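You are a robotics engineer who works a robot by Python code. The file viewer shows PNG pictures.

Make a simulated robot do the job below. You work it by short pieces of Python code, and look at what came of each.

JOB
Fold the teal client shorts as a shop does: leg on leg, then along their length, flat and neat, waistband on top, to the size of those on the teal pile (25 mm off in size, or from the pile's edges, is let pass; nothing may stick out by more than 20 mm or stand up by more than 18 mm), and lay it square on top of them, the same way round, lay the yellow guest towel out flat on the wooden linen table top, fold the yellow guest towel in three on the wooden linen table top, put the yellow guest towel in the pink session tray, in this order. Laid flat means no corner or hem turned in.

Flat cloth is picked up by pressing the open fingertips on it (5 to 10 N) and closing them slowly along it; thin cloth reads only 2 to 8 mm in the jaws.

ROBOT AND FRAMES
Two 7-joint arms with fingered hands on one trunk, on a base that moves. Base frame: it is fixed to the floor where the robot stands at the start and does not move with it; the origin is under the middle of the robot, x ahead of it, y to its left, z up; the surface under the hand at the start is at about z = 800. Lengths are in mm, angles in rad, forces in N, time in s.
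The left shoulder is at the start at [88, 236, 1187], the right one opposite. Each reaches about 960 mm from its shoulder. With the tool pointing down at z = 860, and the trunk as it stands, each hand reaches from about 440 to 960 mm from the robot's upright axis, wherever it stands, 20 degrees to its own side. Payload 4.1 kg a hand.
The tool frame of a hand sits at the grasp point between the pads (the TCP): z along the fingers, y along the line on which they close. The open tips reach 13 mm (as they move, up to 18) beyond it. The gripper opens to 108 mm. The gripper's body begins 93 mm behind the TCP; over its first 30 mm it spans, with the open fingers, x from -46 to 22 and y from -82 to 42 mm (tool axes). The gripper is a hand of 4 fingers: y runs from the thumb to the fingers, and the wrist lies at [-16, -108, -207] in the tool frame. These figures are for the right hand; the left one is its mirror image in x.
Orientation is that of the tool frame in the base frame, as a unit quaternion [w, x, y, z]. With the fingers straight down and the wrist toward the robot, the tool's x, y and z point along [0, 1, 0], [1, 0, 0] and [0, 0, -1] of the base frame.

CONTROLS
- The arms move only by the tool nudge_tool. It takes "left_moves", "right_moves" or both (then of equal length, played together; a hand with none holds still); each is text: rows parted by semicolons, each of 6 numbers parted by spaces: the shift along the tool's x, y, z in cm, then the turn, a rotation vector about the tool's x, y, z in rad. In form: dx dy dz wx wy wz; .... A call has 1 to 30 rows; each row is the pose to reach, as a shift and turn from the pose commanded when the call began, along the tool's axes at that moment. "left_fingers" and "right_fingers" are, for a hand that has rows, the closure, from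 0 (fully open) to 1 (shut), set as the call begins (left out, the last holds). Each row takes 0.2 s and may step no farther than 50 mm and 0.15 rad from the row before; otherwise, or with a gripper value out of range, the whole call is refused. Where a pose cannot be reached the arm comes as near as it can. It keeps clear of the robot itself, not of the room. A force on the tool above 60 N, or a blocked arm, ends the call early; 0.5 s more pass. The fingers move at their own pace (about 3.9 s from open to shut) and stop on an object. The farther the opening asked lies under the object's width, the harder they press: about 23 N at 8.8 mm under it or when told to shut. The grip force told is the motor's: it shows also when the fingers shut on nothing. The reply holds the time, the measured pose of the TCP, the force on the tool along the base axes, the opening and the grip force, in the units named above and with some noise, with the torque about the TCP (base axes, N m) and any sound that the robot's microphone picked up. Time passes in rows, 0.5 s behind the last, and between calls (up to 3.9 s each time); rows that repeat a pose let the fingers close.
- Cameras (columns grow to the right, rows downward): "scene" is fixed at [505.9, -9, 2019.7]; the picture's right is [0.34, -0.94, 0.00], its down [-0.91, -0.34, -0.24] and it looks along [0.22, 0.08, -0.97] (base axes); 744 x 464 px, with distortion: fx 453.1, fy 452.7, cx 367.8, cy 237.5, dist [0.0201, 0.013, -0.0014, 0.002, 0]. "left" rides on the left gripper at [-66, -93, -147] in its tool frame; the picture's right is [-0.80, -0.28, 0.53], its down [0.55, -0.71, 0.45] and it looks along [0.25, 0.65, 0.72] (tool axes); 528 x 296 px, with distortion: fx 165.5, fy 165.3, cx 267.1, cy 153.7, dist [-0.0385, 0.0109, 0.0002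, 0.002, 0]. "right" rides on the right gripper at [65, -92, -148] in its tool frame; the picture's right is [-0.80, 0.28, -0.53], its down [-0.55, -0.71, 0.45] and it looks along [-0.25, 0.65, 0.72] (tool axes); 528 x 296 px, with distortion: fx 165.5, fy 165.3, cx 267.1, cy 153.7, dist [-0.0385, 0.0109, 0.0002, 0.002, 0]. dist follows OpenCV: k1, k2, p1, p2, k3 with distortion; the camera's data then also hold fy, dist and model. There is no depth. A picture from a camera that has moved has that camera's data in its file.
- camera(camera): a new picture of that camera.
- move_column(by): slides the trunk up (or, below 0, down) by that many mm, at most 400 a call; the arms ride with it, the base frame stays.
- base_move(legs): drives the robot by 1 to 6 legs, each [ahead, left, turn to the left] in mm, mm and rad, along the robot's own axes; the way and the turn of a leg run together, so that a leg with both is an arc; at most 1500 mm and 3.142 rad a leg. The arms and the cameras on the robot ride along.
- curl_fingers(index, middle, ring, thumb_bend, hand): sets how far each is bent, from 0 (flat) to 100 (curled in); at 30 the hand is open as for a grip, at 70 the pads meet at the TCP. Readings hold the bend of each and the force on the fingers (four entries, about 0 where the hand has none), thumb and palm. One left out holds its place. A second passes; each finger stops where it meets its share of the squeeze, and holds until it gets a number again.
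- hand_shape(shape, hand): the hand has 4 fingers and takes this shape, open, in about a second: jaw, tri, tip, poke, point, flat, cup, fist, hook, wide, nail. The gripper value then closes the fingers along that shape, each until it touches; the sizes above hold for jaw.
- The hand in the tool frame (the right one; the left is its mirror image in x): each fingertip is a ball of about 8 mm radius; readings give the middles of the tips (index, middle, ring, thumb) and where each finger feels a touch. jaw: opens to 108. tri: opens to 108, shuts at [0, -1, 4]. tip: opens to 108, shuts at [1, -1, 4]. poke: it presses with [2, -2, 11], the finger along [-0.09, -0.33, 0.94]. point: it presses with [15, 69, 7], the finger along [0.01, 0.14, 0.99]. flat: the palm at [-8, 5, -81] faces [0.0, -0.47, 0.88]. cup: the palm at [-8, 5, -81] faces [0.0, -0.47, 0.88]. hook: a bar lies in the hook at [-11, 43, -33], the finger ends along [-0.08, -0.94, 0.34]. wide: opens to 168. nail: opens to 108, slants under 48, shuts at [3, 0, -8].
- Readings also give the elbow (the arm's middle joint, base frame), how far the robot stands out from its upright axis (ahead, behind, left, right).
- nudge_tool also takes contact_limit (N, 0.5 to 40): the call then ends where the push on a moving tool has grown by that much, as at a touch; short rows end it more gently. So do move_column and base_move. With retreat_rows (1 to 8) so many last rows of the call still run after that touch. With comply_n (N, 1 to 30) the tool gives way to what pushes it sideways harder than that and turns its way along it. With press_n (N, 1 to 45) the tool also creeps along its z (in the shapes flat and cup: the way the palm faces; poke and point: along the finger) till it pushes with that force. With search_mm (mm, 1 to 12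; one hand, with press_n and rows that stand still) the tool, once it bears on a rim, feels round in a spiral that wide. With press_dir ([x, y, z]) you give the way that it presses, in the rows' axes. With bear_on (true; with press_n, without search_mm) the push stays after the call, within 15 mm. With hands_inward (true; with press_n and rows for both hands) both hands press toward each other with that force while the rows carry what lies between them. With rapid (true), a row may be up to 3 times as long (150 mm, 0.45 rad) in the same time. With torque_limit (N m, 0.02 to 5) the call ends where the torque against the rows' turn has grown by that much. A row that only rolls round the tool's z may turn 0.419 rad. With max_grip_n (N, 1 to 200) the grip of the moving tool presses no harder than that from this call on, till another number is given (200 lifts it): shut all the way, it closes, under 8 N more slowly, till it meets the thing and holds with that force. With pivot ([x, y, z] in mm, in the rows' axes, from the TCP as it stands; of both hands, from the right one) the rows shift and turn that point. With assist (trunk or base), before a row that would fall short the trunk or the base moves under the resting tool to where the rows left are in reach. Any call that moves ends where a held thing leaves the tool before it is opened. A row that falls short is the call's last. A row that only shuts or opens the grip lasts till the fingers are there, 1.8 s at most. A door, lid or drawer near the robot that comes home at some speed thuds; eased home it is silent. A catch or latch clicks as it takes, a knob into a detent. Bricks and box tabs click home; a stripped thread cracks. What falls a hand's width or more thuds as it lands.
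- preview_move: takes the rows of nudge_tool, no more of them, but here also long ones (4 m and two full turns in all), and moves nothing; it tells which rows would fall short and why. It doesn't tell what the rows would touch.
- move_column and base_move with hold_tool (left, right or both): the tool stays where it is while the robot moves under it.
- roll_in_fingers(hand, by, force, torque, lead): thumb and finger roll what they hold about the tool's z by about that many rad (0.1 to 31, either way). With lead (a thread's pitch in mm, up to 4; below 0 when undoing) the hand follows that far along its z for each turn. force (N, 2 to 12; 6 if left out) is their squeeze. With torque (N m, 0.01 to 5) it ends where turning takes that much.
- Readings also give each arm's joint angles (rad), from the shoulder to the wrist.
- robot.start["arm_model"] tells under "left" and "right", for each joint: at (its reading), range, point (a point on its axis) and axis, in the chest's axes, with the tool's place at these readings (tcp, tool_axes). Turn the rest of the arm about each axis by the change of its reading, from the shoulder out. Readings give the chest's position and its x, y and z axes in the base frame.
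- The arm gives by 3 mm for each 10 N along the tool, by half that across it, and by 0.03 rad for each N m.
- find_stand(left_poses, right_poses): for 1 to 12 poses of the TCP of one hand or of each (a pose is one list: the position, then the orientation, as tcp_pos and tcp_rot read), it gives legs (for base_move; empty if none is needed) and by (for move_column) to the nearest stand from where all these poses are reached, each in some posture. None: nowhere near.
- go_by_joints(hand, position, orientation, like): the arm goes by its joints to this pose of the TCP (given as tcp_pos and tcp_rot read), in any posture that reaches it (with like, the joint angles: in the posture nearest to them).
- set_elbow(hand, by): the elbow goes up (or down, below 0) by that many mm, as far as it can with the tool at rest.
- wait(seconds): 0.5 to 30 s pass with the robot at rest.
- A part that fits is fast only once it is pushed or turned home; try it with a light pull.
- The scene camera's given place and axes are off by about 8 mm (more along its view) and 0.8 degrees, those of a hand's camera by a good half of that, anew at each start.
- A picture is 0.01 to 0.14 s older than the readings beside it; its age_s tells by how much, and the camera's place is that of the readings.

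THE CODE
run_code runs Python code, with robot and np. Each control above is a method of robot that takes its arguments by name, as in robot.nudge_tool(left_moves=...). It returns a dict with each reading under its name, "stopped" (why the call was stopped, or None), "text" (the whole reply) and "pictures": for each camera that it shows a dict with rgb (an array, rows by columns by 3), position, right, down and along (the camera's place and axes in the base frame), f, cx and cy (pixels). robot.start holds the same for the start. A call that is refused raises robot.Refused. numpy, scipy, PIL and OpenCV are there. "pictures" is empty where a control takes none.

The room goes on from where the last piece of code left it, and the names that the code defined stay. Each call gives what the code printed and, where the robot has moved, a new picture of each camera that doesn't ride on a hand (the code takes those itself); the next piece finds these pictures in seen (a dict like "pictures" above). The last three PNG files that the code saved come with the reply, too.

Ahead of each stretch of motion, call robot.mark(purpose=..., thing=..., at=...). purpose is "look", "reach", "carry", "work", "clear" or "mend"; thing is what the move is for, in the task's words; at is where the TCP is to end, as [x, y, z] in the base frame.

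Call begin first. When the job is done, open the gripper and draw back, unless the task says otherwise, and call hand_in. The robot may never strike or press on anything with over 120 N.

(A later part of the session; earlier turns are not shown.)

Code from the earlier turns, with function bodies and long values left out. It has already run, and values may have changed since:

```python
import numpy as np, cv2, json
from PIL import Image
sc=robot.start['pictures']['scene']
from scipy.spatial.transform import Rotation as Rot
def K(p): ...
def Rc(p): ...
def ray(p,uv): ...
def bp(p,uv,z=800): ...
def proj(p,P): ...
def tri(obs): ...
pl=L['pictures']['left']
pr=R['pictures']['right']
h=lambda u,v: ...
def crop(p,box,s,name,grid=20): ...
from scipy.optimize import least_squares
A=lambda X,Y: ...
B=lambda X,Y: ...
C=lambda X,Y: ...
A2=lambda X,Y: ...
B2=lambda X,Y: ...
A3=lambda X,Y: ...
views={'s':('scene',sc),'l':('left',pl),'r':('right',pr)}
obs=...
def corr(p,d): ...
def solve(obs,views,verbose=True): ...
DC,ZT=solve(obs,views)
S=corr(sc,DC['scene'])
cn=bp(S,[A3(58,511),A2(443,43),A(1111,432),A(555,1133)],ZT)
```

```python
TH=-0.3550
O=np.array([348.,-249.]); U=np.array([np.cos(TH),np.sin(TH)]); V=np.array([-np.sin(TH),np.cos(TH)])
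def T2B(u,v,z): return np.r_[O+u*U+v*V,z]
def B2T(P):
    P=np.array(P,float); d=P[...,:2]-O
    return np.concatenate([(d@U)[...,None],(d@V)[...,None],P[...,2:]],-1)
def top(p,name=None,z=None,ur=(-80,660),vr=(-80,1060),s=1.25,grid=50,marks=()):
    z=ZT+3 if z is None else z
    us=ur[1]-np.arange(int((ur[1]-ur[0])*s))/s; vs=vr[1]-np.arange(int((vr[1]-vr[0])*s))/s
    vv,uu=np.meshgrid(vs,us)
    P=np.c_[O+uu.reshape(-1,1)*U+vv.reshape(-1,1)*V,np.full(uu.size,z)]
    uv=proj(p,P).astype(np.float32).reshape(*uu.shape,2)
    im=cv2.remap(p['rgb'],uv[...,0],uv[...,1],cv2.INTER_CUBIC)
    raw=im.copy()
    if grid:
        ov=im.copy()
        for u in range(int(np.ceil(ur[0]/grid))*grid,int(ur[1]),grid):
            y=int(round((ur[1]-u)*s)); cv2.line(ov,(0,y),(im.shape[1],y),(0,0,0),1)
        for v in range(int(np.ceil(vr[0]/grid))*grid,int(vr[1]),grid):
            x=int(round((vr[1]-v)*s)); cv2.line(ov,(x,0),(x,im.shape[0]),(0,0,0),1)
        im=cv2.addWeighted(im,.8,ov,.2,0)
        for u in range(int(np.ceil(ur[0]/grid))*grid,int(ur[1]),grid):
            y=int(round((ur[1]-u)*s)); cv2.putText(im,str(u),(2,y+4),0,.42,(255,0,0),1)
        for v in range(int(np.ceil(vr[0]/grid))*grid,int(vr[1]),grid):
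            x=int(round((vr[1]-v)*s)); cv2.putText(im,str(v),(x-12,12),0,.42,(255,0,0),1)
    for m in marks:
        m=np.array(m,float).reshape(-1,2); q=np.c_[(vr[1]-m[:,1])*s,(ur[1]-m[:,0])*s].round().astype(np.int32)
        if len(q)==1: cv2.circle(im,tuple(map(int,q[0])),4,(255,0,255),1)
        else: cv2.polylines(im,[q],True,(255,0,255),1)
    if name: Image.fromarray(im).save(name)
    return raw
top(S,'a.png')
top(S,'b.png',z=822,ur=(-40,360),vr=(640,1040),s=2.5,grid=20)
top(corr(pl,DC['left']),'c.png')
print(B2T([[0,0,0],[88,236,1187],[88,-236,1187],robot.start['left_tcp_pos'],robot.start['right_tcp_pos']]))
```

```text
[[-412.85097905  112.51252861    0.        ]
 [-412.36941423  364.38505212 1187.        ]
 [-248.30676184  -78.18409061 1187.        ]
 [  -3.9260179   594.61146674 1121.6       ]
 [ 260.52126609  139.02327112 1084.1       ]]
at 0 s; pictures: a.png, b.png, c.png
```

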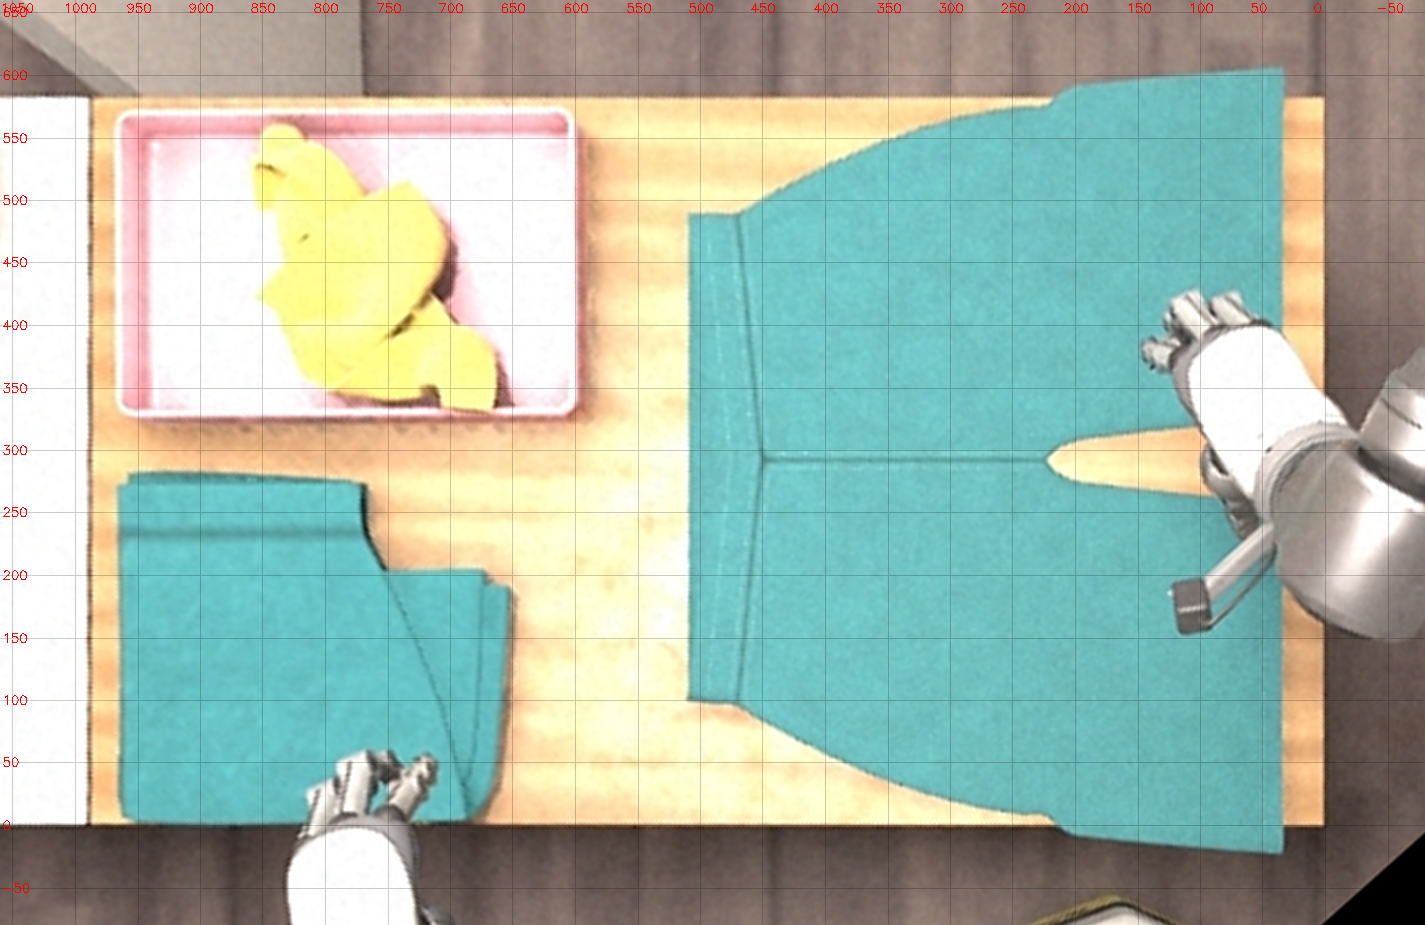

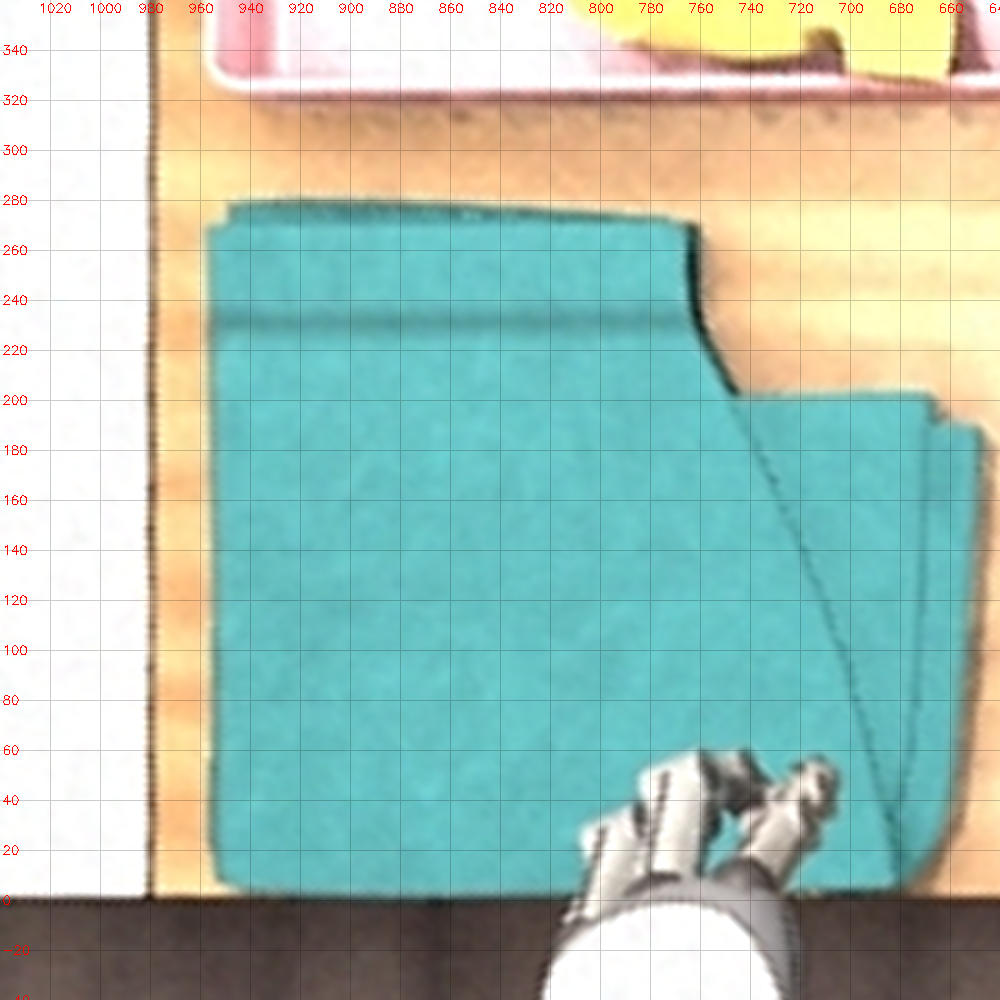

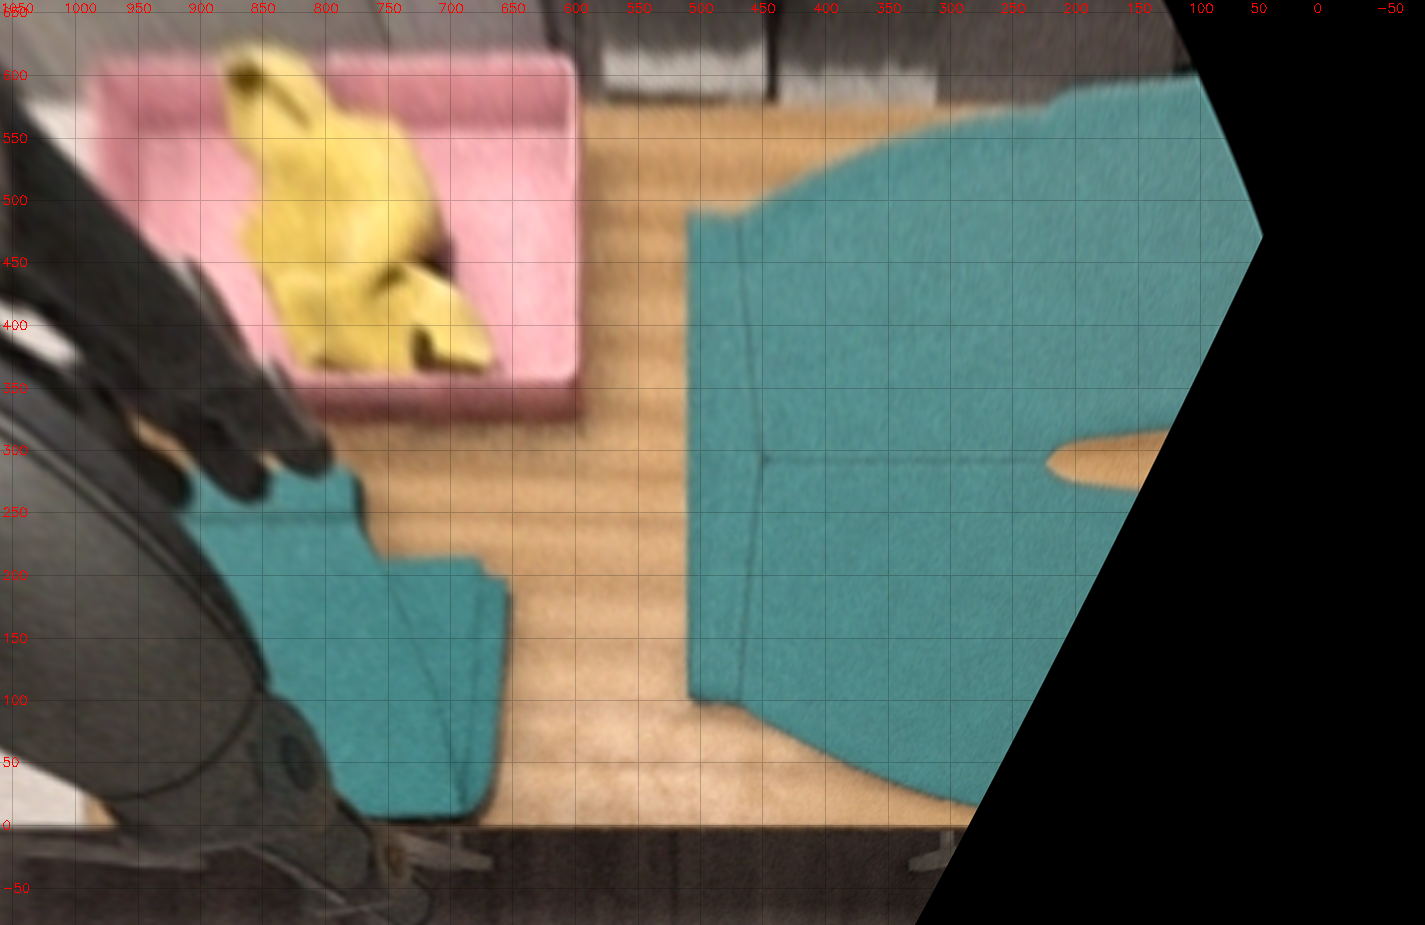

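```python
PL=corr(pl,DC['left']); PR=corr(pr,DC['right'])
for z in (200,280,350): print(z,bp(S,[(255,421),(316,390),(368,411),(388,463),(238,463)],z).round(0).tolist())
print('feet',B2T(bp(PL,[h(616,474),h(570,458),h(995,455),h(1050,445),h(1035,425),h(478,474),h(430,470)],30)).round(0))
print('left thing',B2T(bp(S,[(122,425),(44,342)],60)).round(0))
print('cabinet',B2T(bp(S,[(668,460),(743,350)],0)).round(0),B2T(bp(S,[(668,460),(743,350)],850)).round(0))
print('bucket',B2T(bp(S,[(700,245)],100)).round(0))
crop(pl,(130,200,528,296),3,'a.png'); crop(sc,(0,300,400,464),3,'b.png')
top(S,'c.png',z=0,ur=(-900,1300),vr=(-1200,1800),s=.45,grid=200,marks=[[(0,0),(583,0),(583,988),(0,988)],[(-413,112)]])
```

```text
200 [[83.0, 270.0, 200.0], [266.0, 100.0, 200.0], [268.0, -111.0, 200.0], [128.0, -243.0, 200.0], [-69.0, 268.0, 200.0]]
280 [[102.0, 257.0, 280.0], [277.0, 95.0, 280.0], [278.0, -106.0, 280.0], [144.0, -233.0, 280.0], [-43.0, 256.0, 280.0]]
350 [[119.0, 247.0, 350.0], [286.0, 91.0, 350.0], [288.0, -102.0, 350.0], [159.0, -224.0, 350.0], [-21.0, 245.0, 350.0]]
feet [[  29.  947.   30.]
 [  91. 1124.   30.]
 [  35.   44.   30.]
 [  53.  -39.   30.]
 [  94.  -41.   30.]
 [  48. 1581.   30.]
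 [  73. 1894.   30.]]
left thing [[-824.  791.   60.]
 [-818. 1272.   60.]]
cabinet [[ 522. -937.    0.]
 [1093. -932.    0.]] [[ 328. -422.  850.]
 [ 657. -419.  850.]]
bucket [[1302. -515.  100.]]
at 0 s; pictures: a.png, b.png, c.png
```

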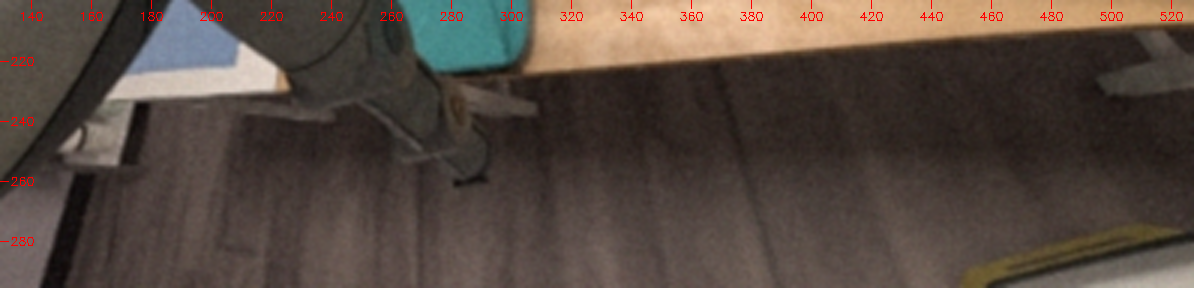

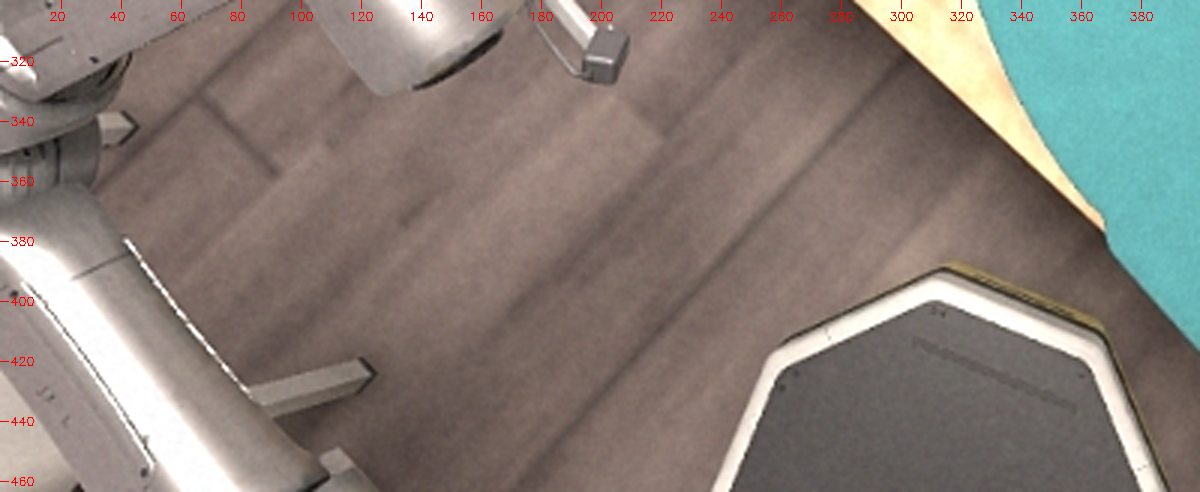

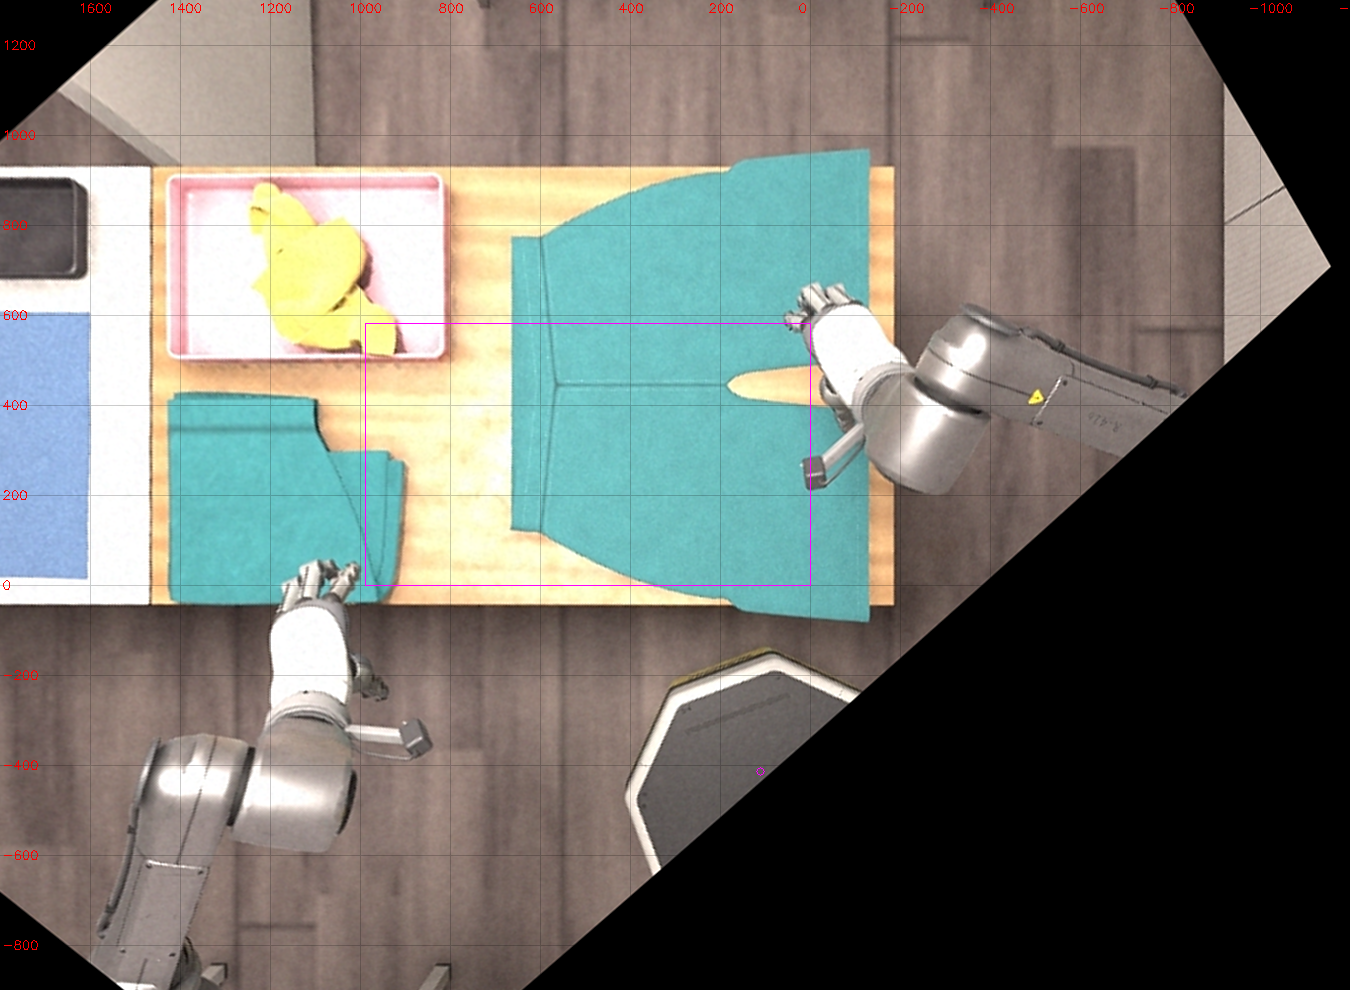

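```python
AM=robot.start['arm_model']
def rodr(a,t):
    Kx=np.array([[0,-a[2],a[1]],[a[2],0,-a[0]],[-a[1],a[0],0]]); return np.eye(3)+np.sin(t)*Kx+(1-np.cos(t))*Kx@Kx
MOD={h_:dict(at=np.array(m['at']),rg=np.array(m['range']),pt=np.array(m['point']),ax=np.array(m['axis'])/np.linalg.norm(m['axis'],axis=1)[:,None],tcp=np.array(m['tcp']),R=np.array(m['tool_axes']).T) for h_,m in AM.items()}
def fk(hand,q):
    m=MOD[hand]; Rm=np.eye(3); t=np.zeros(3); pts=[];axs=[]
    for i in range(7):
        p=Rm@m['pt'][i]+t; a=Rm@m['ax'][i]; pts.append(p); axs.append(a)
        Ri=rodr(a,q[i]-m['at'][i]); Rm=Ri@Rm; t=Ri@(t-p)+p
    return Rm@m['tcp']+t,Rm@m['R'],np.array(pts),np.array(axs)
def ik(hand,p,Rt,q0,it=60):
    m=MOD[hand]; q=np.array(q0,float); lo=m['rg'][:,0]+.04; hi=m['rg'][:,1]-.04; mid=(lo+hi)/2; w=(hi-lo)/2
    for k in range(it):
        P,Rm,pts,axs=fk(hand,q)
        e=np.r_[(p-P)/300,Rot.from_matrix(Rt@Rm.T).as_rotvec()]
        J=np.r_[np.cross(axs,P-pts).T/300,axs.T]
        n=np.linalg.norm(e)
        if n<1e-3 and k>3: break
        if n>.3: e*=.3/n
        W=np.ones(7)
        for _ in range(3):
            Jw=J*W; Ji=Jw.T@np.linalg.inv(Jw@Jw.T+.002*np.eye(6))
            g=-((q-mid)/w)**5*.1*(k<it-15)
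            dq=W*(Ji@e+(np.eye(7)-Ji@Jw)@g)
            bad=((q+dq<lo)|(q+dq>hi))&(W>0)
            if not bad.any(): break
            W[bad]=0
        q=np.clip(q+dq,lo,hi)
    P,Rm,pts,axs=fk(hand,q)
    return q,np.linalg.norm(P-p),np.linalg.norm(Rot.from_matrix(Rt@Rm.T).as_rotvec()),pts
R0=np.array([[0,1,0],[1,0,0],[0,0,-1.]]).T
def Rz(a): return Rot.from_rotvec([0,0,a]).as_matrix()
def ori(yaw,pitch=0,roll=0):
    # table axes, degrees. yaw: heading thumb->fingers (0=+u, 90=+v). pitch>0: finger tips point toward the heading. roll>0: tips point to heading's left
    return Rz(np.radians(yaw))@Rot.from_rotvec([np.radians(roll),0,0]).as_matrix()@Rot.from_rotvec([0,-np.radians(pitch),0]).as_matrix()@R0
def chk(hand,stand,poses,q0=None,show=True):
    # stand=(u,v,heading deg,chest z); poses=(u,v,z,yaw,pitch,roll)
    q=MOD[hand]['at'] if q0 is None else q0; Rs=Rz(np.radians(stand[2])); out=[]
    for ps in poses:
        p=Rs.T@(np.array(ps[:3],float)-[stand[0],stand[1],stand[3]])-[4,0,0]; Rt=Rs.T@ori(*ps[3:])
        q,ep,er,pts=ik(hand,p,Rt,q)
        rg=MOD[hand]['rg']; mg=np.minimum(q-rg[:,0],rg[:,1]-q)
        out.append((ep,er,mg.min(),q[3]))
        if show: print(hand,ps,'err %.0f %.2f'%(ep,er),'q',q.round(2),'margin %.2f'%mg.min(),'elbow',pts[3].round(0),'wrist',pts[5].round(0))
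    return out,q
st=(-330,180,20,1177)
chk('right',st,[(10,60,815,0,0),(290,60,1080,0,0),(580,60,820,0,-20),(550,236,815,90,0),(550,236,1100,60,0)])
chk('left',st,[(120,490,815,0,0),(290,490,980,0,0),(465,490,820,0,-20),(320,236,815,45,0),(320,236,815,90,0),(320,236,1100,60,0)]);
```

```text
right (10, 60, 815, 0, 0) err 90 0.23 q [ 1.27  0.6  -1.85  2.34 -2.37  1.87 -0.63] margin 0.14 elbow [ 441. -352.  -73.] wrist [ 250. -111. -204.]
right (290, 60, 1080, 0, 0) err 0 0.00 q [ 2.22  1.51 -2.11  2.07 -1.78  1.1  -1.78] margin 0.44 elbow [ 221. -537.  218.] wrist [ 430. -303.  110.]
right (580, 60, 820, 0, -20) err 14 0.07 q [ 1.25  0.67 -1.31  0.25 -1.58  1.05 -2.91] margin 0.09 elbow [ 437. -374.  -55.] wrist [ 760. -408. -125.]
right (550, 236, 815, 90, 0) err 65 0.46 q [ 1.54  0.73 -2.27  1.01 -2.3  -0.42 -2.33] margin 0.30 elbow [ 444. -375.   31.] wrist [ 665. -339. -215.]
right (550, 236, 1100, 60, 0) err 15 0.24 q [ 1.88  0.65 -2.47  0.57 -2.8  -0.98 -1.05] margin 0.06 elbow [ 442. -314.  145.] wrist [ 767. -378.   87.]
left (120, 490, 815, 0, 0) err 0 0.00 q [ 0.75  0.95 -0.91  2.07 -2.44  1.21 -2.29] margin 0.42 elbow [ 315.  503. -141.] wrist [ 429.  190. -155.]
left (290, 490, 980, 0, 0) err 0 0.00 q [ 1.2   0.78 -0.89  1.56 -2.1   1.27 -2.54] margin 0.47 elbow [421. 414. -41.] wrist [588. 132.  10.]
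left (465, 490, 820, 0, -20) err 68 0.17 q [ 1.16  0.28 -0.64  0.75 -2.41  1.21 -2.94] margin 0.06 elbow [ 446.  249. -118.] wrist [ 720.   59. -120.]
left (320, 236, 815, 45, 0) err 0 0.00 q [ 1.33 -0.01 -1.19  1.02 -2.56  1.61 -1.47] margin 0.31 elbow [435. 117. -95.] wrist [ 521. -201. -155.]
left (320, 236, 815, 90, 0) err 4 0.01 q [ 1.46 -0.32 -0.96  0.31 -2.6   1.76 -1.07] margin 0.08 elbow [383.   3. -65.] wrist [ 570. -260. -153.]
left (320, 236, 1100, 60, 0) err 0 0.00 q [ 2.04  0.11 -1.54  0.87 -1.67  1.7  -1.35] margin 0.31 elbow [415.  82. 161.] wrist [ 532. -227.  130.]
at 0 s; pictures: none, as the robot has not moved
```

```python
PLb=dict(PL); PLb['rgb']=(255*(PL['rgb']/255.)**0.55).astype(np.uint8)
top(PLb,'a.png',z=20,ur=(-500,500),vr=(-300,1500),s=.75,grid=100,marks=[[(0,0),(583,0),(583,988),(0,988)],[(-413,112)]])
def ik(hand,p,Rt,q0):
    m=MOD[hand]; lo=m['rg'][:,0]+.04; hi=m['rg'][:,1]-.04; q0=np.clip(q0,lo+1e-3,hi-1e-3); mid=(lo+hi)/2; w=(hi-lo)/2
    def f(q):
        P,Rm,pts,axs=fk(hand,q)
        return np.r_[(P-p)/200,Rot.from_matrix(Rm@Rt.T).as_rotvec(),.004*(q-q0),.02*((q-mid)/w)**3]
    def jac(q):
        P,Rm,pts,axs=fk(hand,q)
        return np.r_[np.cross(axs,P-pts).T/200,axs.T,.004*np.eye(7),np.diag(.06*((q-mid)/w)**2/w)]
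    q=least_squares(f,q0,jac,bounds=(lo,hi),max_nfev=60).x
    P,Rm,pts,axs=fk(hand,q)
    return q,np.linalg.norm(P-p),np.linalg.norm(Rot.from_matrix(Rt@Rm.T).as_rotvec()),pts
for st in [(-330,180,20,1177),(-250,-100,40,1177)]:
    print(st)
    chk('right',st,[(10,60,815,0,0),(290,60,1080,0,0),(580,60,820,0,-20),(550,236,815,90,0),(550,236,1100,60,0)])
    chk('left',st,[(120,490,815,0,0),(290,490,980,0,0),(465,490,820,0,-20),(320,236,815,45,0),(320,236,815,90,0),(320,236,1100,60,0)]);
```

```text
(-330, 180, 20, 1177)
right (10, 60, 815, 0, 0) err 33 0.18 q [ 1.88 -0.36 -2.53  2.47 -2.2   1.3   0.61] margin 0.04 elbow [371.  26.  16.] wrist [ 176. -148. -189.]
right (290, 60, 1080, 0, 0) err 0 0.00 q [ 1.78  1.56 -1.57  2.08 -1.83  1.28 -1.84] margin 0.43 elbow [ 229. -562.  161.] wrist [ 430. -303.  110.]
right (580, 60, 820, 0, -20) err 9 0.06 q [ 1.24  0.69 -1.3   0.26 -1.55  1.02 -2.96] margin 0.04 elbow [ 434. -382.  -57.] wrist [ 756. -419. -126.]
right (550, 236, 815, 90, 0) err 21 0.11 q [ 1.41  0.36 -2.49  0.12 -2.82 -1.09 -1.51] margin 0.04 elbow [ 462. -263.  -61.] wrist [ 775. -345. -151.]
right (550, 236, 1100, 60, 0) err 9 0.18 q [ 1.73  0.49 -2.53  0.07 -2.82 -1.31 -0.9 ] margin 0.04 elbow [ 465. -274.   75.] wrist [ 785. -372.  111.]
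left (120, 490, 815, 0, 0) err 0 0.00 q [ 1.08  1.03 -1.31  2.07 -2.42  1.04 -2.01] margin 0.44 elbow [358. 498. -49.] wrist [ 429.  190. -155.]
left (290, 490, 980, 0, 0) err 0 0.00 q [ 1.6   0.89 -1.52  1.54 -1.82  0.89 -2.35] margin 0.65 elbow [422. 408.  90.] wrist [588. 131.  10.]
left (465, 490, 820, 0, -20) err 32 0.21 q [ 1.42  0.22 -1.48  0.34 -1.57  0.89 -2.96] margin 0.04 elbow [462. 192. -51.] wrist [ 749.   44. -128.]
left (320, 236, 815, 45, 0) err 0 0.00 q [ 1.66 -0.03 -1.76  0.94 -1.94  1.3  -1.26] margin 0.38 elbow [439.  79.   4.] wrist [ 521. -201. -155.]
left (320, 236, 815, 90, 0) err 2 0.01 q [ 1.54 -0.36 -1.3   0.18 -2.23  1.68 -1.08] margin 0.04 elbow [371. -15. -54.] wrist [ 571. -262. -154.]
left (320, 236, 1100, 60, 0) err 0 0.00 q [ 2.13  0.1  -1.75  0.87 -1.46  1.59 -1.35] margin 0.42 elbow [399.  72. 185.] wrist [ 533. -227.  130.]
(-250, -100, 40, 1177)
right (10, 60, 815, 0, 0) err 0 0.00 q [ 1.83  0.01 -1.98  2.19 -1.84  1.5   0.14] margin 0.32 elbow [437. -79.  64.] wrist [ 205.   13. -155.]
right (290, 60, 1080, 0, 0) err 0 0.00 q [ 2.06  1.19 -1.79  2.11 -1.72  1.51 -1.17] margin 0.40 elbow [ 320. -462.  227.] wrist [ 419. -167.  110.]
right (580, 60, 820, 0, -20) err 0 0.00 q [ 1.25  0.96 -1.5   0.83 -1.6   1.07 -2.26] margin 0.75 elbow [ 393. -465.  -18.] wrist [ 700. -403. -126.]
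right (550, 236, 815, 90, 0) err 34 0.43 q [ 1.52  0.81 -2.12  1.11 -1.58  0.09 -2.96] margin 0.04 elbow [ 433. -399.   38.] wrist [ 657. -284. -179.]
right (550, 236, 1100, 60, 0) err 13 0.14 q [ 1.57  0.98 -1.33  1.03 -1.57  0.98 -2.96] margin 0.04 elbow [ 404. -438.   93.] wrist [ 698. -285.  121.]
left (120, 490, 815, 0, 0) err 5 0.07 q [ 1.45  1.04 -1.93  1.52 -1.58  0.28 -2.96] margin 0.04 elbow [387. 472.  46.] wrist [ 570.  283. -157.]
left (290, 490, 980, 0, 0) err 14 0.18 q [ 1.54  0.81 -1.51  1.19 -1.57  0.72 -2.96] margin 0.04 elbow [436. 388.  60.] wrist [673. 163.   2.]
left (465, 490, 820, 0, -20) err 74 0.51 q [ 1.46  0.22 -1.7   0.42 -1.57  0.63 -2.96] margin 0.04 elbow [463. 186. -41.] wrist [ 732.   21. -144.]
left (320, 236, 815, 45, 0) err 0 0.00 q [ 1.63  0.22 -1.77  1.21 -2.07  1.07 -1.46] margin 0.62 elbow [466. 169.  22.] wrist [ 539. -102. -155.]
left (320, 236, 815, 90, 0) err 0 0.00 q [ 1.63 -0.01 -1.8   0.8  -1.81  1.46 -1.06] margin 0.39 elbow [442.  87.  -4.] wrist [ 567. -181. -155.]
left (320, 236, 1100, 60, 0) err 0 0.00 q [ 2.07  0.37 -1.69  1.19 -1.6   1.38 -1.56] margin 0.63 elbow [423. 170. 203.] wrist [ 541. -131.  130.]
at 0 s; pictures: a.png
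```

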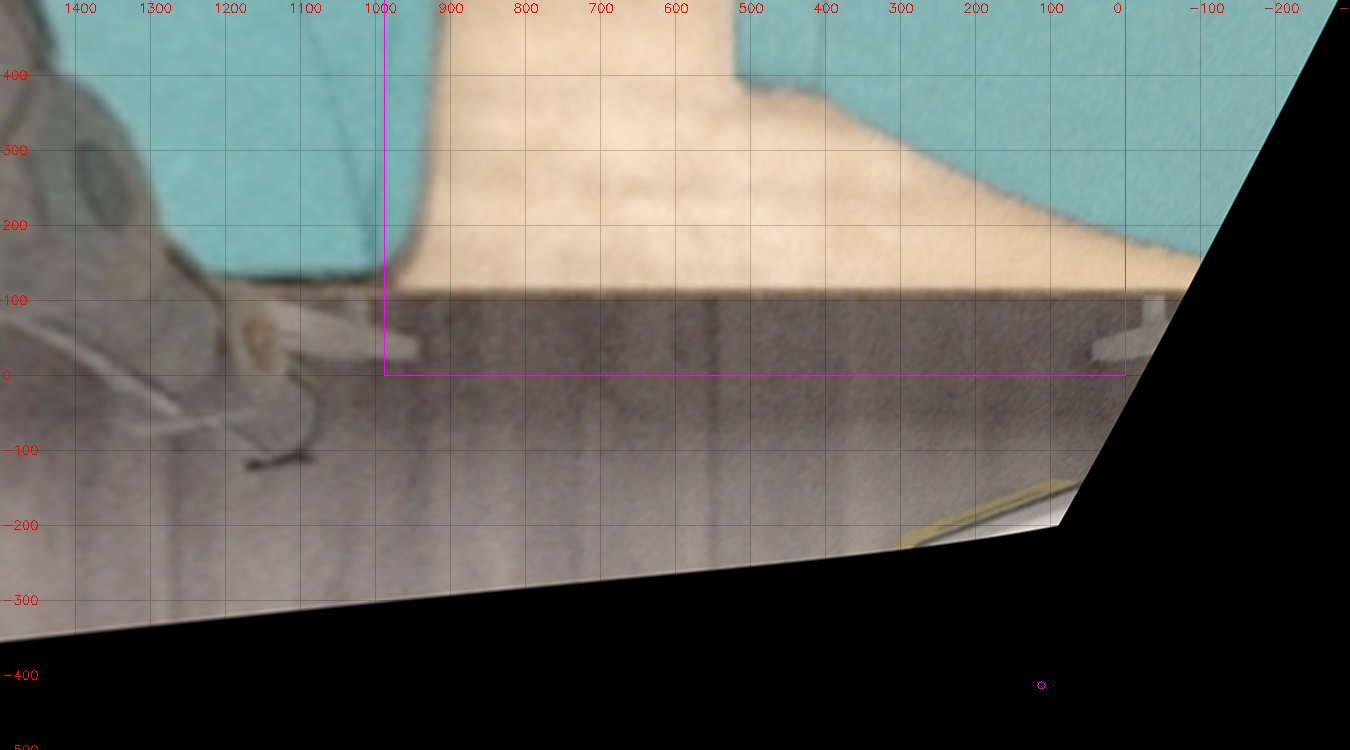

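```python
def summ(st,Lp,Rp,qL=None,qR=None):
    a,qL=chk('left',st,Lp,qL,show=False); b,qR=chk('right',st,Rp,qR,show=False)
    f=lambda a:' '.join('%3.0f/%.2f/m%.2f/e%.1f'%x for x in a)
    print(st,'L',f(a),'| R',f(b)); return qL,qR
for st in [(-480,380,0,1177),(-480,300,0,1177),(-450,400,0,1177),(-500,300,10,1177),(-450,400,0,1277),(-413,380,0,1177)]:
    qL,qR=summ(st,[(120,485,815,0,0),(290,485,980,0,0)],[(0,60,950,0,30),(-7,60,815,0,55),(100,60,1000,0,25),(290,60,1090,0,0)])
print()
for st in [(-270,380,0,1177),(-250,300,0,1177),(-250,380,10,1177),(-250,300,10,1177),(-250,300,10,1077),(-280,300,5,1077)]:
    summ(st,[(290,485,980,0,0),(465,485,822,0,0),(465,485,822,10,-20)],[(290,60,1090,0,0),(590,60,822,0,0),(590,60,822,0,-15)])
print()
for st in [(-170,-270,55,1177),(-100,-320,60,1177),(0,-340,65,1177),(-230,-170,45,1177),(-170,-270,55,1277)]:
    summ(st,[(322,236,900,70,0),(322,236,815,90,0),(322,236,1120,90,0)],[(545,236,900,70,0),(545,236,815,90,0),(545,236,1120,90,0)])
print()
for st in [(-480,815,0,1177),(-480,700,10,1177),(-450,815,0,1277)]:
    summ(st,[(270,927,1120,0,0),(100,927,930,0,25),(8,927,840,0,45)],[(270,704,1120,0,0),(100,704,930,0,25),(8,704,840,0,45)])
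```

```text
(-480, 380, 0, 1177) L   0/0.00/m0.47/e1.8   0/0.00/m0.82/e1.2 | R   5/0.03/m0.04/e2.5   2/0.03/m0.04/e2.1   0/0.00/m0.26/e2.3   0/0.00/m0.29/e1.2
(-480, 300, 0, 1177) L   0/0.00/m0.46/e1.9   0/0.00/m0.70/e1.3 | R  25/0.13/m0.04/e2.5  11/0.15/m0.04/e2.2   0/0.00/m0.18/e2.3   0/0.00/m0.47/e1.2
(-450, 400, 0, 1177) L   0/0.00/m0.45/e1.9   0/0.00/m0.95/e1.4 | R   8/0.04/m0.04/e2.5   0/0.00/m0.04/e2.1   0/0.00/m0.21/e2.3   0/0.00/m0.32/e1.3
(-500, 300, 10, 1177) L   0/0.00/m0.56/e1.7   0/0.00/m0.49/e1.0 | R  28/0.15/m0.04/e2.5  10/0.13/m0.04/e2.2   0/0.00/m0.14/e2.4   0/0.00/m0.48/e1.3
(-450, 400, 0, 1277) L   0/0.00/m0.27/e1.8   0/0.00/m0.85/e1.3 | R   0/0.00/m0.11/e2.4   3/0.04/m0.04/e1.8   0/0.00/m0.18/e2.3   0/0.00/m0.39/e1.4
(-413, 380, 0, 1177) L   0/0.00/m0.40/e2.1   0/0.00/m0.94/e1.5 | R  22/0.14/m0.04/e2.5   2/0.02/m0.04/e2.2   0/0.00/m0.08/e2.4   0/0.00/m0.44/e1.5

(-270, 380, 0, 1177) L   0/0.00/m0.47/e2.0   0/0.00/m0.76/e1.3   0/0.00/m0.73/e0.9 | R   0/0.00/m0.53/e2.0   3/0.03/m0.04/e0.6  20/0.14/m0.04/e0.5
(-250, 300, 0, 1177) L   0/0.00/m0.35/e2.2   0/0.00/m0.72/e1.4   0/0.00/m0.71/e1.1 | R   0/0.00/m0.42/e2.1   0/0.00/m0.33/e0.8   7/0.05/m0.04/e0.4
(-250, 380, 10, 1177) L   0/0.00/m0.55/e2.0   0/0.00/m0.83/e1.2   0/0.00/m0.65/e0.8 | R   0/0.00/m0.39/e2.1   0/0.00/m0.25/e0.9   5/0.05/m0.04/e0.7
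(-250, 300, 10, 1177) L   0/0.00/m0.49/e2.0   0/0.00/m0.84/e1.2   0/0.00/m0.56/e0.8 | R   0/0.00/m0.31/e2.2   0/0.00/m0.52/e1.0   0/0.00/m0.11/e0.7
(-250, 300, 10, 1077) L   0/0.00/m0.54/e2.0   0/0.00/m0.84/e1.3   0/0.00/m0.57/e0.9 | R   0/0.00/m0.44/e2.1   0/0.00/m0.48/e1.1   0/0.00/m0.15/e0.8
(-280, 300, 5, 1077) L   0/0.00/m0.57/e1.9   0/0.00/m0.79/e1.3   0/0.00/m0.53/e0.9 | R   0/0.00/m0.58/e1.9   0/0.00/m0.28/e0.8   7/0.05/m0.04/e0.5

(-170, -270, 55, 1177) L   0/0.00/m0.62/e1.1   0/0.00/m0.41/e0.7   0/0.00/m0.49/e0.8 | R   8/0.09/m0.04/e1.0  25/0.31/m0.04/e1.1  32/0.38/m0.04/e1.2
(-100, -320, 60, 1177) L   0/0.00/m0.72/e1.2   0/0.00/m0.52/e0.9   0/0.00/m0.55/e1.0 | R   0/0.00/m0.10/e1.0  17/0.21/m0.04/e1.1  23/0.27/m0.04/e1.2
(0, -340, 65, 1177) L   0/0.00/m0.80/e1.4   0/0.00/m0.67/e1.2   0/0.00/m0.60/e1.3 | R   0/0.00/m0.55/e1.3   5/0.06/m0.04/e1.2   9/0.10/m0.04/e1.3
(-230, -170, 45, 1177) L   0/0.00/m0.61/e1.1   0/0.00/m0.41/e0.8   0/0.00/m0.42/e0.8 | R  16/0.18/m0.04/e1.0  32/0.39/m0.04/e1.1  39/0.48/m0.04/e1.2
(-170, -270, 55, 1277) L   0/0.00/m0.53/e0.9   0/0.00/m0.26/e0.4   0/0.00/m0.57/e0.9 | R   9/0.10/m0.04/e0.9  29/0.32/m0.04/e0.9  28/0.34/m0.04/e1.2

(-480, 815, 0, 1177) L   0/0.00/m0.71/e1.3   0/0.00/m0.14/e2.3   5/0.05/m0.04/e2.2 | R   0/0.00/m0.71/e1.3   0/0.00/m0.14/e2.3   5/0.05/m0.04/e2.2
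(-480, 700, 10, 1177) L   0/0.00/m0.43/e1.1   0/0.00/m0.07/e2.2  10/0.14/m0.04/e2.2 | R   0/0.00/m0.76/e1.3   0/0.00/m0.34/e2.2   0/0.00/m0.07/e2.1
(-450, 815, 0, 1277) L   0/0.00/m0.90/e1.5   0/0.00/m0.04/e2.2  13/0.14/m0.04/e2.0 | R   0/0.00/m0.92/e1.5   0/0.00/m0.04/e2.2  13/0.13/m0.04/e2.0
at 0 s; pictures: none, as the robot has not moved
```

```python
for st in [(-500,420,0,1177),(-500,420,-10,1177),(-480,480,0,1177),(-480,450,-10,1177),(-480,450,-10,1100),(-500,450,0,1100)]:
  for yw in (0,15):
    print(yw,end=' ');qL,qR=summ(st,[(120,485,815,0,0),(230,485,970,0,0)],[(-30,60,950,yw,30),(-40,60,815,yw,55),(-7,60,815,yw,55),(100,60,1000,yw/2,25),(230,60,1090,0,0)])
print()
for st in [(200,-370,70,1177),(300,-370,80,1177),(100,-370,60,1177)]:
    summ(st,[(322,236,900,70,0),(322,236,815,90,0),(322,236,1120,90,0)],[(545,236,900,70,0),(545,236,815,90,0),(545,236,1120,90,0)])
print(robot.find_stand(left_poses=[list(T2B(120,485,815))+[0,.707,.707,0]]))
```

```text
0 (-500, 420, 0, 1177) L   0/0.00/m0.52/e1.7   0/0.00/m0.96/e1.4 | R   0/0.00/m0.05/e2.5   0/0.00/m0.05/e2.1   0/0.00/m0.04/e2.0   0/0.00/m0.38/e2.1   0/0.00/m0.29/e1.3
15 (-500, 420, 0, 1177) L   0/0.00/m0.52/e1.7   0/0.00/m0.96/e1.4 | R   0/0.00/m0.21/e2.3   0/0.00/m0.15/e2.0   0/0.00/m0.15/e1.9   0/0.00/m0.43/e2.1   0/0.00/m0.29/e1.3
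0 (-500, 420, -10, 1177) L   0/0.00/m0.47/e1.9   0/0.00/m0.90/e1.6 | R   0/0.00/m0.11/e2.4   0/0.00/m0.05/e2.0   0/0.00/m0.04/e2.0   0/0.00/m0.42/e2.0   0/0.00/m0.22/e1.2
15 (-500, 420, -10, 1177) L   0/0.00/m0.47/e1.9   0/0.00/m0.90/e1.6 | R   0/0.00/m0.26/e2.3   0/0.00/m0.15/e1.9   0/0.00/m0.16/e1.9   0/0.00/m0.53/e2.0   0/0.00/m0.22/e1.2
0 (-480, 480, 0, 1177) L   0/0.00/m0.55/e1.7   0/0.00/m0.93/e1.4 | R   8/0.03/m0.04/e2.4 119/0.40/m0.04/e2.3 125/0.45/m0.04/e2.3   0/0.00/m0.37/e2.1   0/0.00/m0.16/e1.3
15 (-480, 480, 0, 1177) L   0/0.00/m0.55/e1.7   0/0.00/m0.93/e1.4 | R   0/0.00/m0.04/e2.2 107/0.42/m0.04/e2.2 113/0.47/m0.04/e2.2   0/0.00/m0.45/e2.1   0/0.00/m0.16/e1.3
0 (-480, 450, -10, 1177) L   0/0.00/m0.47/e1.9   0/0.00/m0.88/e1.6 | R   0/0.00/m0.13/e2.4   0/0.00/m0.08/e2.0   0/0.00/m0.07/e2.0   0/0.00/m0.46/e2.1   0/0.00/m0.19/e1.2
15 (-480, 450, -10, 1177) L   0/0.00/m0.47/e1.9   0/0.00/m0.88/e1.6 | R   0/0.00/m0.28/e2.2   0/0.00/m0.17/e1.9   0/0.00/m0.18/e1.8   0/0.00/m0.52/e2.0   0/0.00/m0.19/e1.2
0 (-480, 450, -10, 1100) L   0/0.00/m0.55/e2.0   0/0.00/m0.83/e1.6 | R   0/0.00/m0.10/e2.4   0/0.00/m0.13/e2.2   0/0.00/m0.13/e2.2   0/0.00/m0.47/e2.0   0/0.00/m0.13/e1.1
15 (-480, 450, -10, 1100) L   0/0.00/m0.55/e2.0   0/0.00/m0.83/e1.6 | R   0/0.00/m0.25/e2.3   0/0.00/m0.24/e2.1   0/0.00/m0.25/e2.0   0/0.00/m0.53/e2.0   0/0.00/m0.13/e1.1
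0 (-500, 450, 0, 1100) L   0/0.00/m0.68/e1.7   0/0.00/m0.90/e1.3 | R   0/0.00/m0.04/e2.5  82/0.33/m0.04/e2.4  97/0.34/m0.04/e2.4   0/0.00/m0.41/e2.1   0/0.00/m0.14/e1.2
15 (-500, 450, 0, 1100) L   0/0.00/m0.68/e1.7   0/0.00/m0.90/e1.3 | R   0/0.00/m0.17/e2.3   0/0.00/m0.23/e2.1   0/0.00/m0.25/e2.0   0/0.00/m0.51/e2.0   0/0.00/m0.14/e1.2

(200, -370, 70, 1177) L   0/0.00/m0.66/e1.8   0/0.00/m0.63/e1.7   0/0.00/m0.63/e1.7 | R   0/0.00/m0.76/e1.6   0/0.00/m0.79/e1.5   0/0.00/m0.43/e1.5
(300, -370, 80, 1177) L   0/0.00/m0.63/e1.9   0/0.00/m0.56/e1.8   0/0.00/m0.69/e1.8 | R   0/0.00/m0.69/e1.8   0/0.00/m0.58/e1.7   0/0.00/m0.75/e1.7
(100, -370, 60, 1177) L   0/0.00/m0.69/e1.8   0/0.00/m0.71/e1.6   0/0.00/m0.58/e1.6 | R   0/0.00/m0.77/e1.3   0/0.00/m0.15/e1.1   0/0.00/m0.06/e1.2
{'stopped': None, 'text': 'legs: []\nby: 0.0', 'legs': [], 'by': 0.0, 'pictures': {}}
at 0 s; pictures: scene
```

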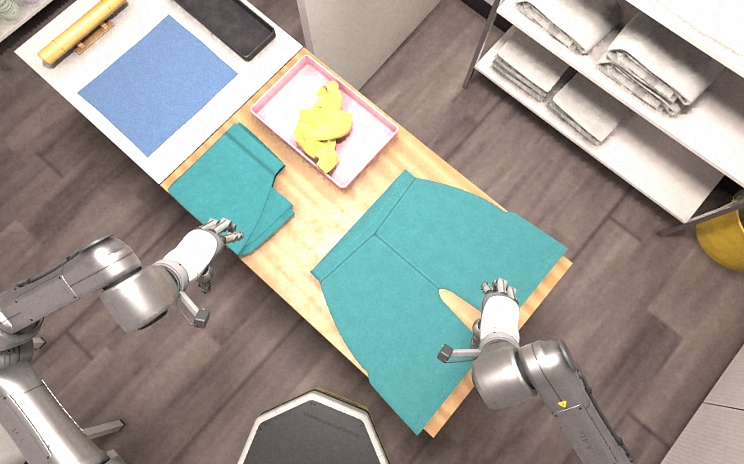

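```python
LAST=dict(robot.start)
RT=Rz(TH)
def upd(r):
    global LAST
    if 'left_tcp_pos' in r or 'right_tcp_pos' in r: LAST={**LAST,**r}
    if r.get('stopped'): print('STOPPED:',r['stopped'])
    return r
def quat2R(q): return Rot.from_quat([q[1],q[2],q[3],q[0]]).as_matrix()
def pose(hand): return B2T(LAST[hand+'_tcp_pos']),RT.T@quat2R(LAST[hand+'_tcp_rot'])
def ypr(Rm):
    a=Rot.from_matrix(Rm@R0.T).as_euler('ZXY',degrees=True); return np.array([a[0],-a[2],a[1]])
def stand():
    x,y,hd=LAST['robot x, y, heading']; p=B2T([x,y,0]); return (p[0],p[1],np.degrees(hd-TH),LAST['chest position'][2])
def st_(hands=('left','right')):
    print('t',LAST['time_s'],'stand',np.round(stand(),1))
    for hd in hands:
        p,Rm=pose(hd); print(' ',hd,p.round(1),'ypr',ypr(Rm).round(1),'F',(RT.T@LAST[hd+'_contact_force']).round(1),'w',LAST[hd+'_gripper_width'],'g',LAST[hd+'_grasp_force'],'ff',LAST[hd+'_finger forces'],'q',np.round(LAST[hd+'_joint angles'],2))
def legs_to(*targets):
    s=np.array(stand()[:3]); out=[]
    for t in targets:
        th=np.radians(t[2]-s[2]); d=Rz(-np.radians(s[2])-th/2)[:2,:2]@(np.array(t[:2])-s[:2])
        if abs(th)>1e-4: d*=th/2/np.sin(th/2)
        out.append([float(round(d[0],1)),float(round(d[1],1)),float(round(th,4))]); s=np.array(t,float)
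    return out
def cam(n):
    r=robot.camera(camera=n); p=r['pictures'][n]; RAW[n]=p; return corr(p,DC[n])
RAW={}
def save(p,name,s=2,gamma=1):
    im=p['rgb'] if gamma==1 else (255*(p['rgb']/255.)**gamma).astype(np.uint8)
    Image.fromarray(cv2.resize(im,None,fx=s,fy=s,interpolation=cv2.INTER_CUBIC)).save(name)
robot.mark(purpose='reach',thing='teal client shorts',at=T2B(120,485,815).tolist())
lg=legs_to((-485,410,-8)); print(lg)
r=upd(robot.base_move(legs=lg)); print(r['text']); st_()
l1=cam('left'); r1=cam('right'); raw_l1=RAW['left']; raw_r1=RAW['right']; s1=cam('scene')
save(l1,'a.png'); save(r1,'b.png'); top(s1,'c.png')
```

```text
[[-41.8, 306.8, -0.4926]]
time_s: 2.5
left_tcp_pos: [665.3, 312.8, 1121.5]
left_tcp_rot: [0.0, 0.86, 0.511, -0.001]
left_contact_force: [1.6, -0.7, -0.2]
left_torque: [0.04, 0.19, -0.08]
left_gripper_width: 107.4
left_grasp_force: 0.2
left_shape: jaw
left_bend: [30.0, 30.0, 30.0, 30.0]
left_finger forces: [0.0, 0.0, 0.0, 0.1, 0.0, 0.1]
left_fingertips: [[-9.5, 61.6, 4.2], [10.1, 60.4, 3.4], [27.8, 61.9, 0.0], [7.1, -61.0, 2.2]]
left_joint angles: [0.998, 1.403, -0.445, 1.988, -1.805, 1.548, -2.377]
left_elbow: [537.0, 689.0, 1214.0]
right_tcp_pos: [495.5, -185.8, 1084.3]
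right_tcp_rot: [-0.001, 0.86, 0.511, -0.001]
right_contact_force: [0.2, 1.2, -0.9]
right_torque: [-0.4, 0.15, -0.38]
right_gripper_width: 107.8
right_grasp_force: 0.1
right_shape: jaw
right_bend: [30.0, 30.0, 30.0, 30.0]
right_finger forces: [0.1, 0.0, 0.0, 0.0, 0.0, 0.1]
right_fingertips: [[8.9, 60.7, 3.8], [-10.4, 62.2, 4.1], [-27.3, 62.9, -0.3], [-7.3, -60.9, 2.2]]
right_joint angles: [1.293, 1.124, -0.831, 1.792, -1.972, 1.492, -2.244]
right_elbow: [111.0, -313.0, 1218.0]
trunk travel left (down, up): [-684.0, 256.0]
robot x, y, heading: [35.0, 304.3, -0.5]
stands out: [720.0, 290.0, 660.0, 580.0]
chest position: [37.2, 302.2, 1177.2]
chest axes: [[0.8784, -0.478, -0.0039], [0.478, 0.8784, -0.0011], [0.004, -0.0009, 1.0]]
t 2.5 stand [-485.8  410.    -8.3 1177.2]
  left [ 102.2  637.1 1121.5] ypr [-8.2 -0.1 -0.1] F [ 1.7 -0.1 -0.2] w 107.4 g 0.2 ff [0.0, 0.0, 0.0, 0.1, 0.0, 0.1] q [ 1.    1.4  -0.44  1.99 -1.8   1.55 -2.38]
  right [ 116.3  110.5 1084.3] ypr [-8.2 -0.2 -0. ] F [-0.2  1.2 -0.9] w 107.8 g 0.1 ff [0.1, 0.0, 0.0, 0.0, 0.0, 0.1] q [ 1.29  1.12 -0.83  1.79 -1.97  1.49 -2.24]
at 3 s; pictures: scene, a.png, b.png, c.png
```

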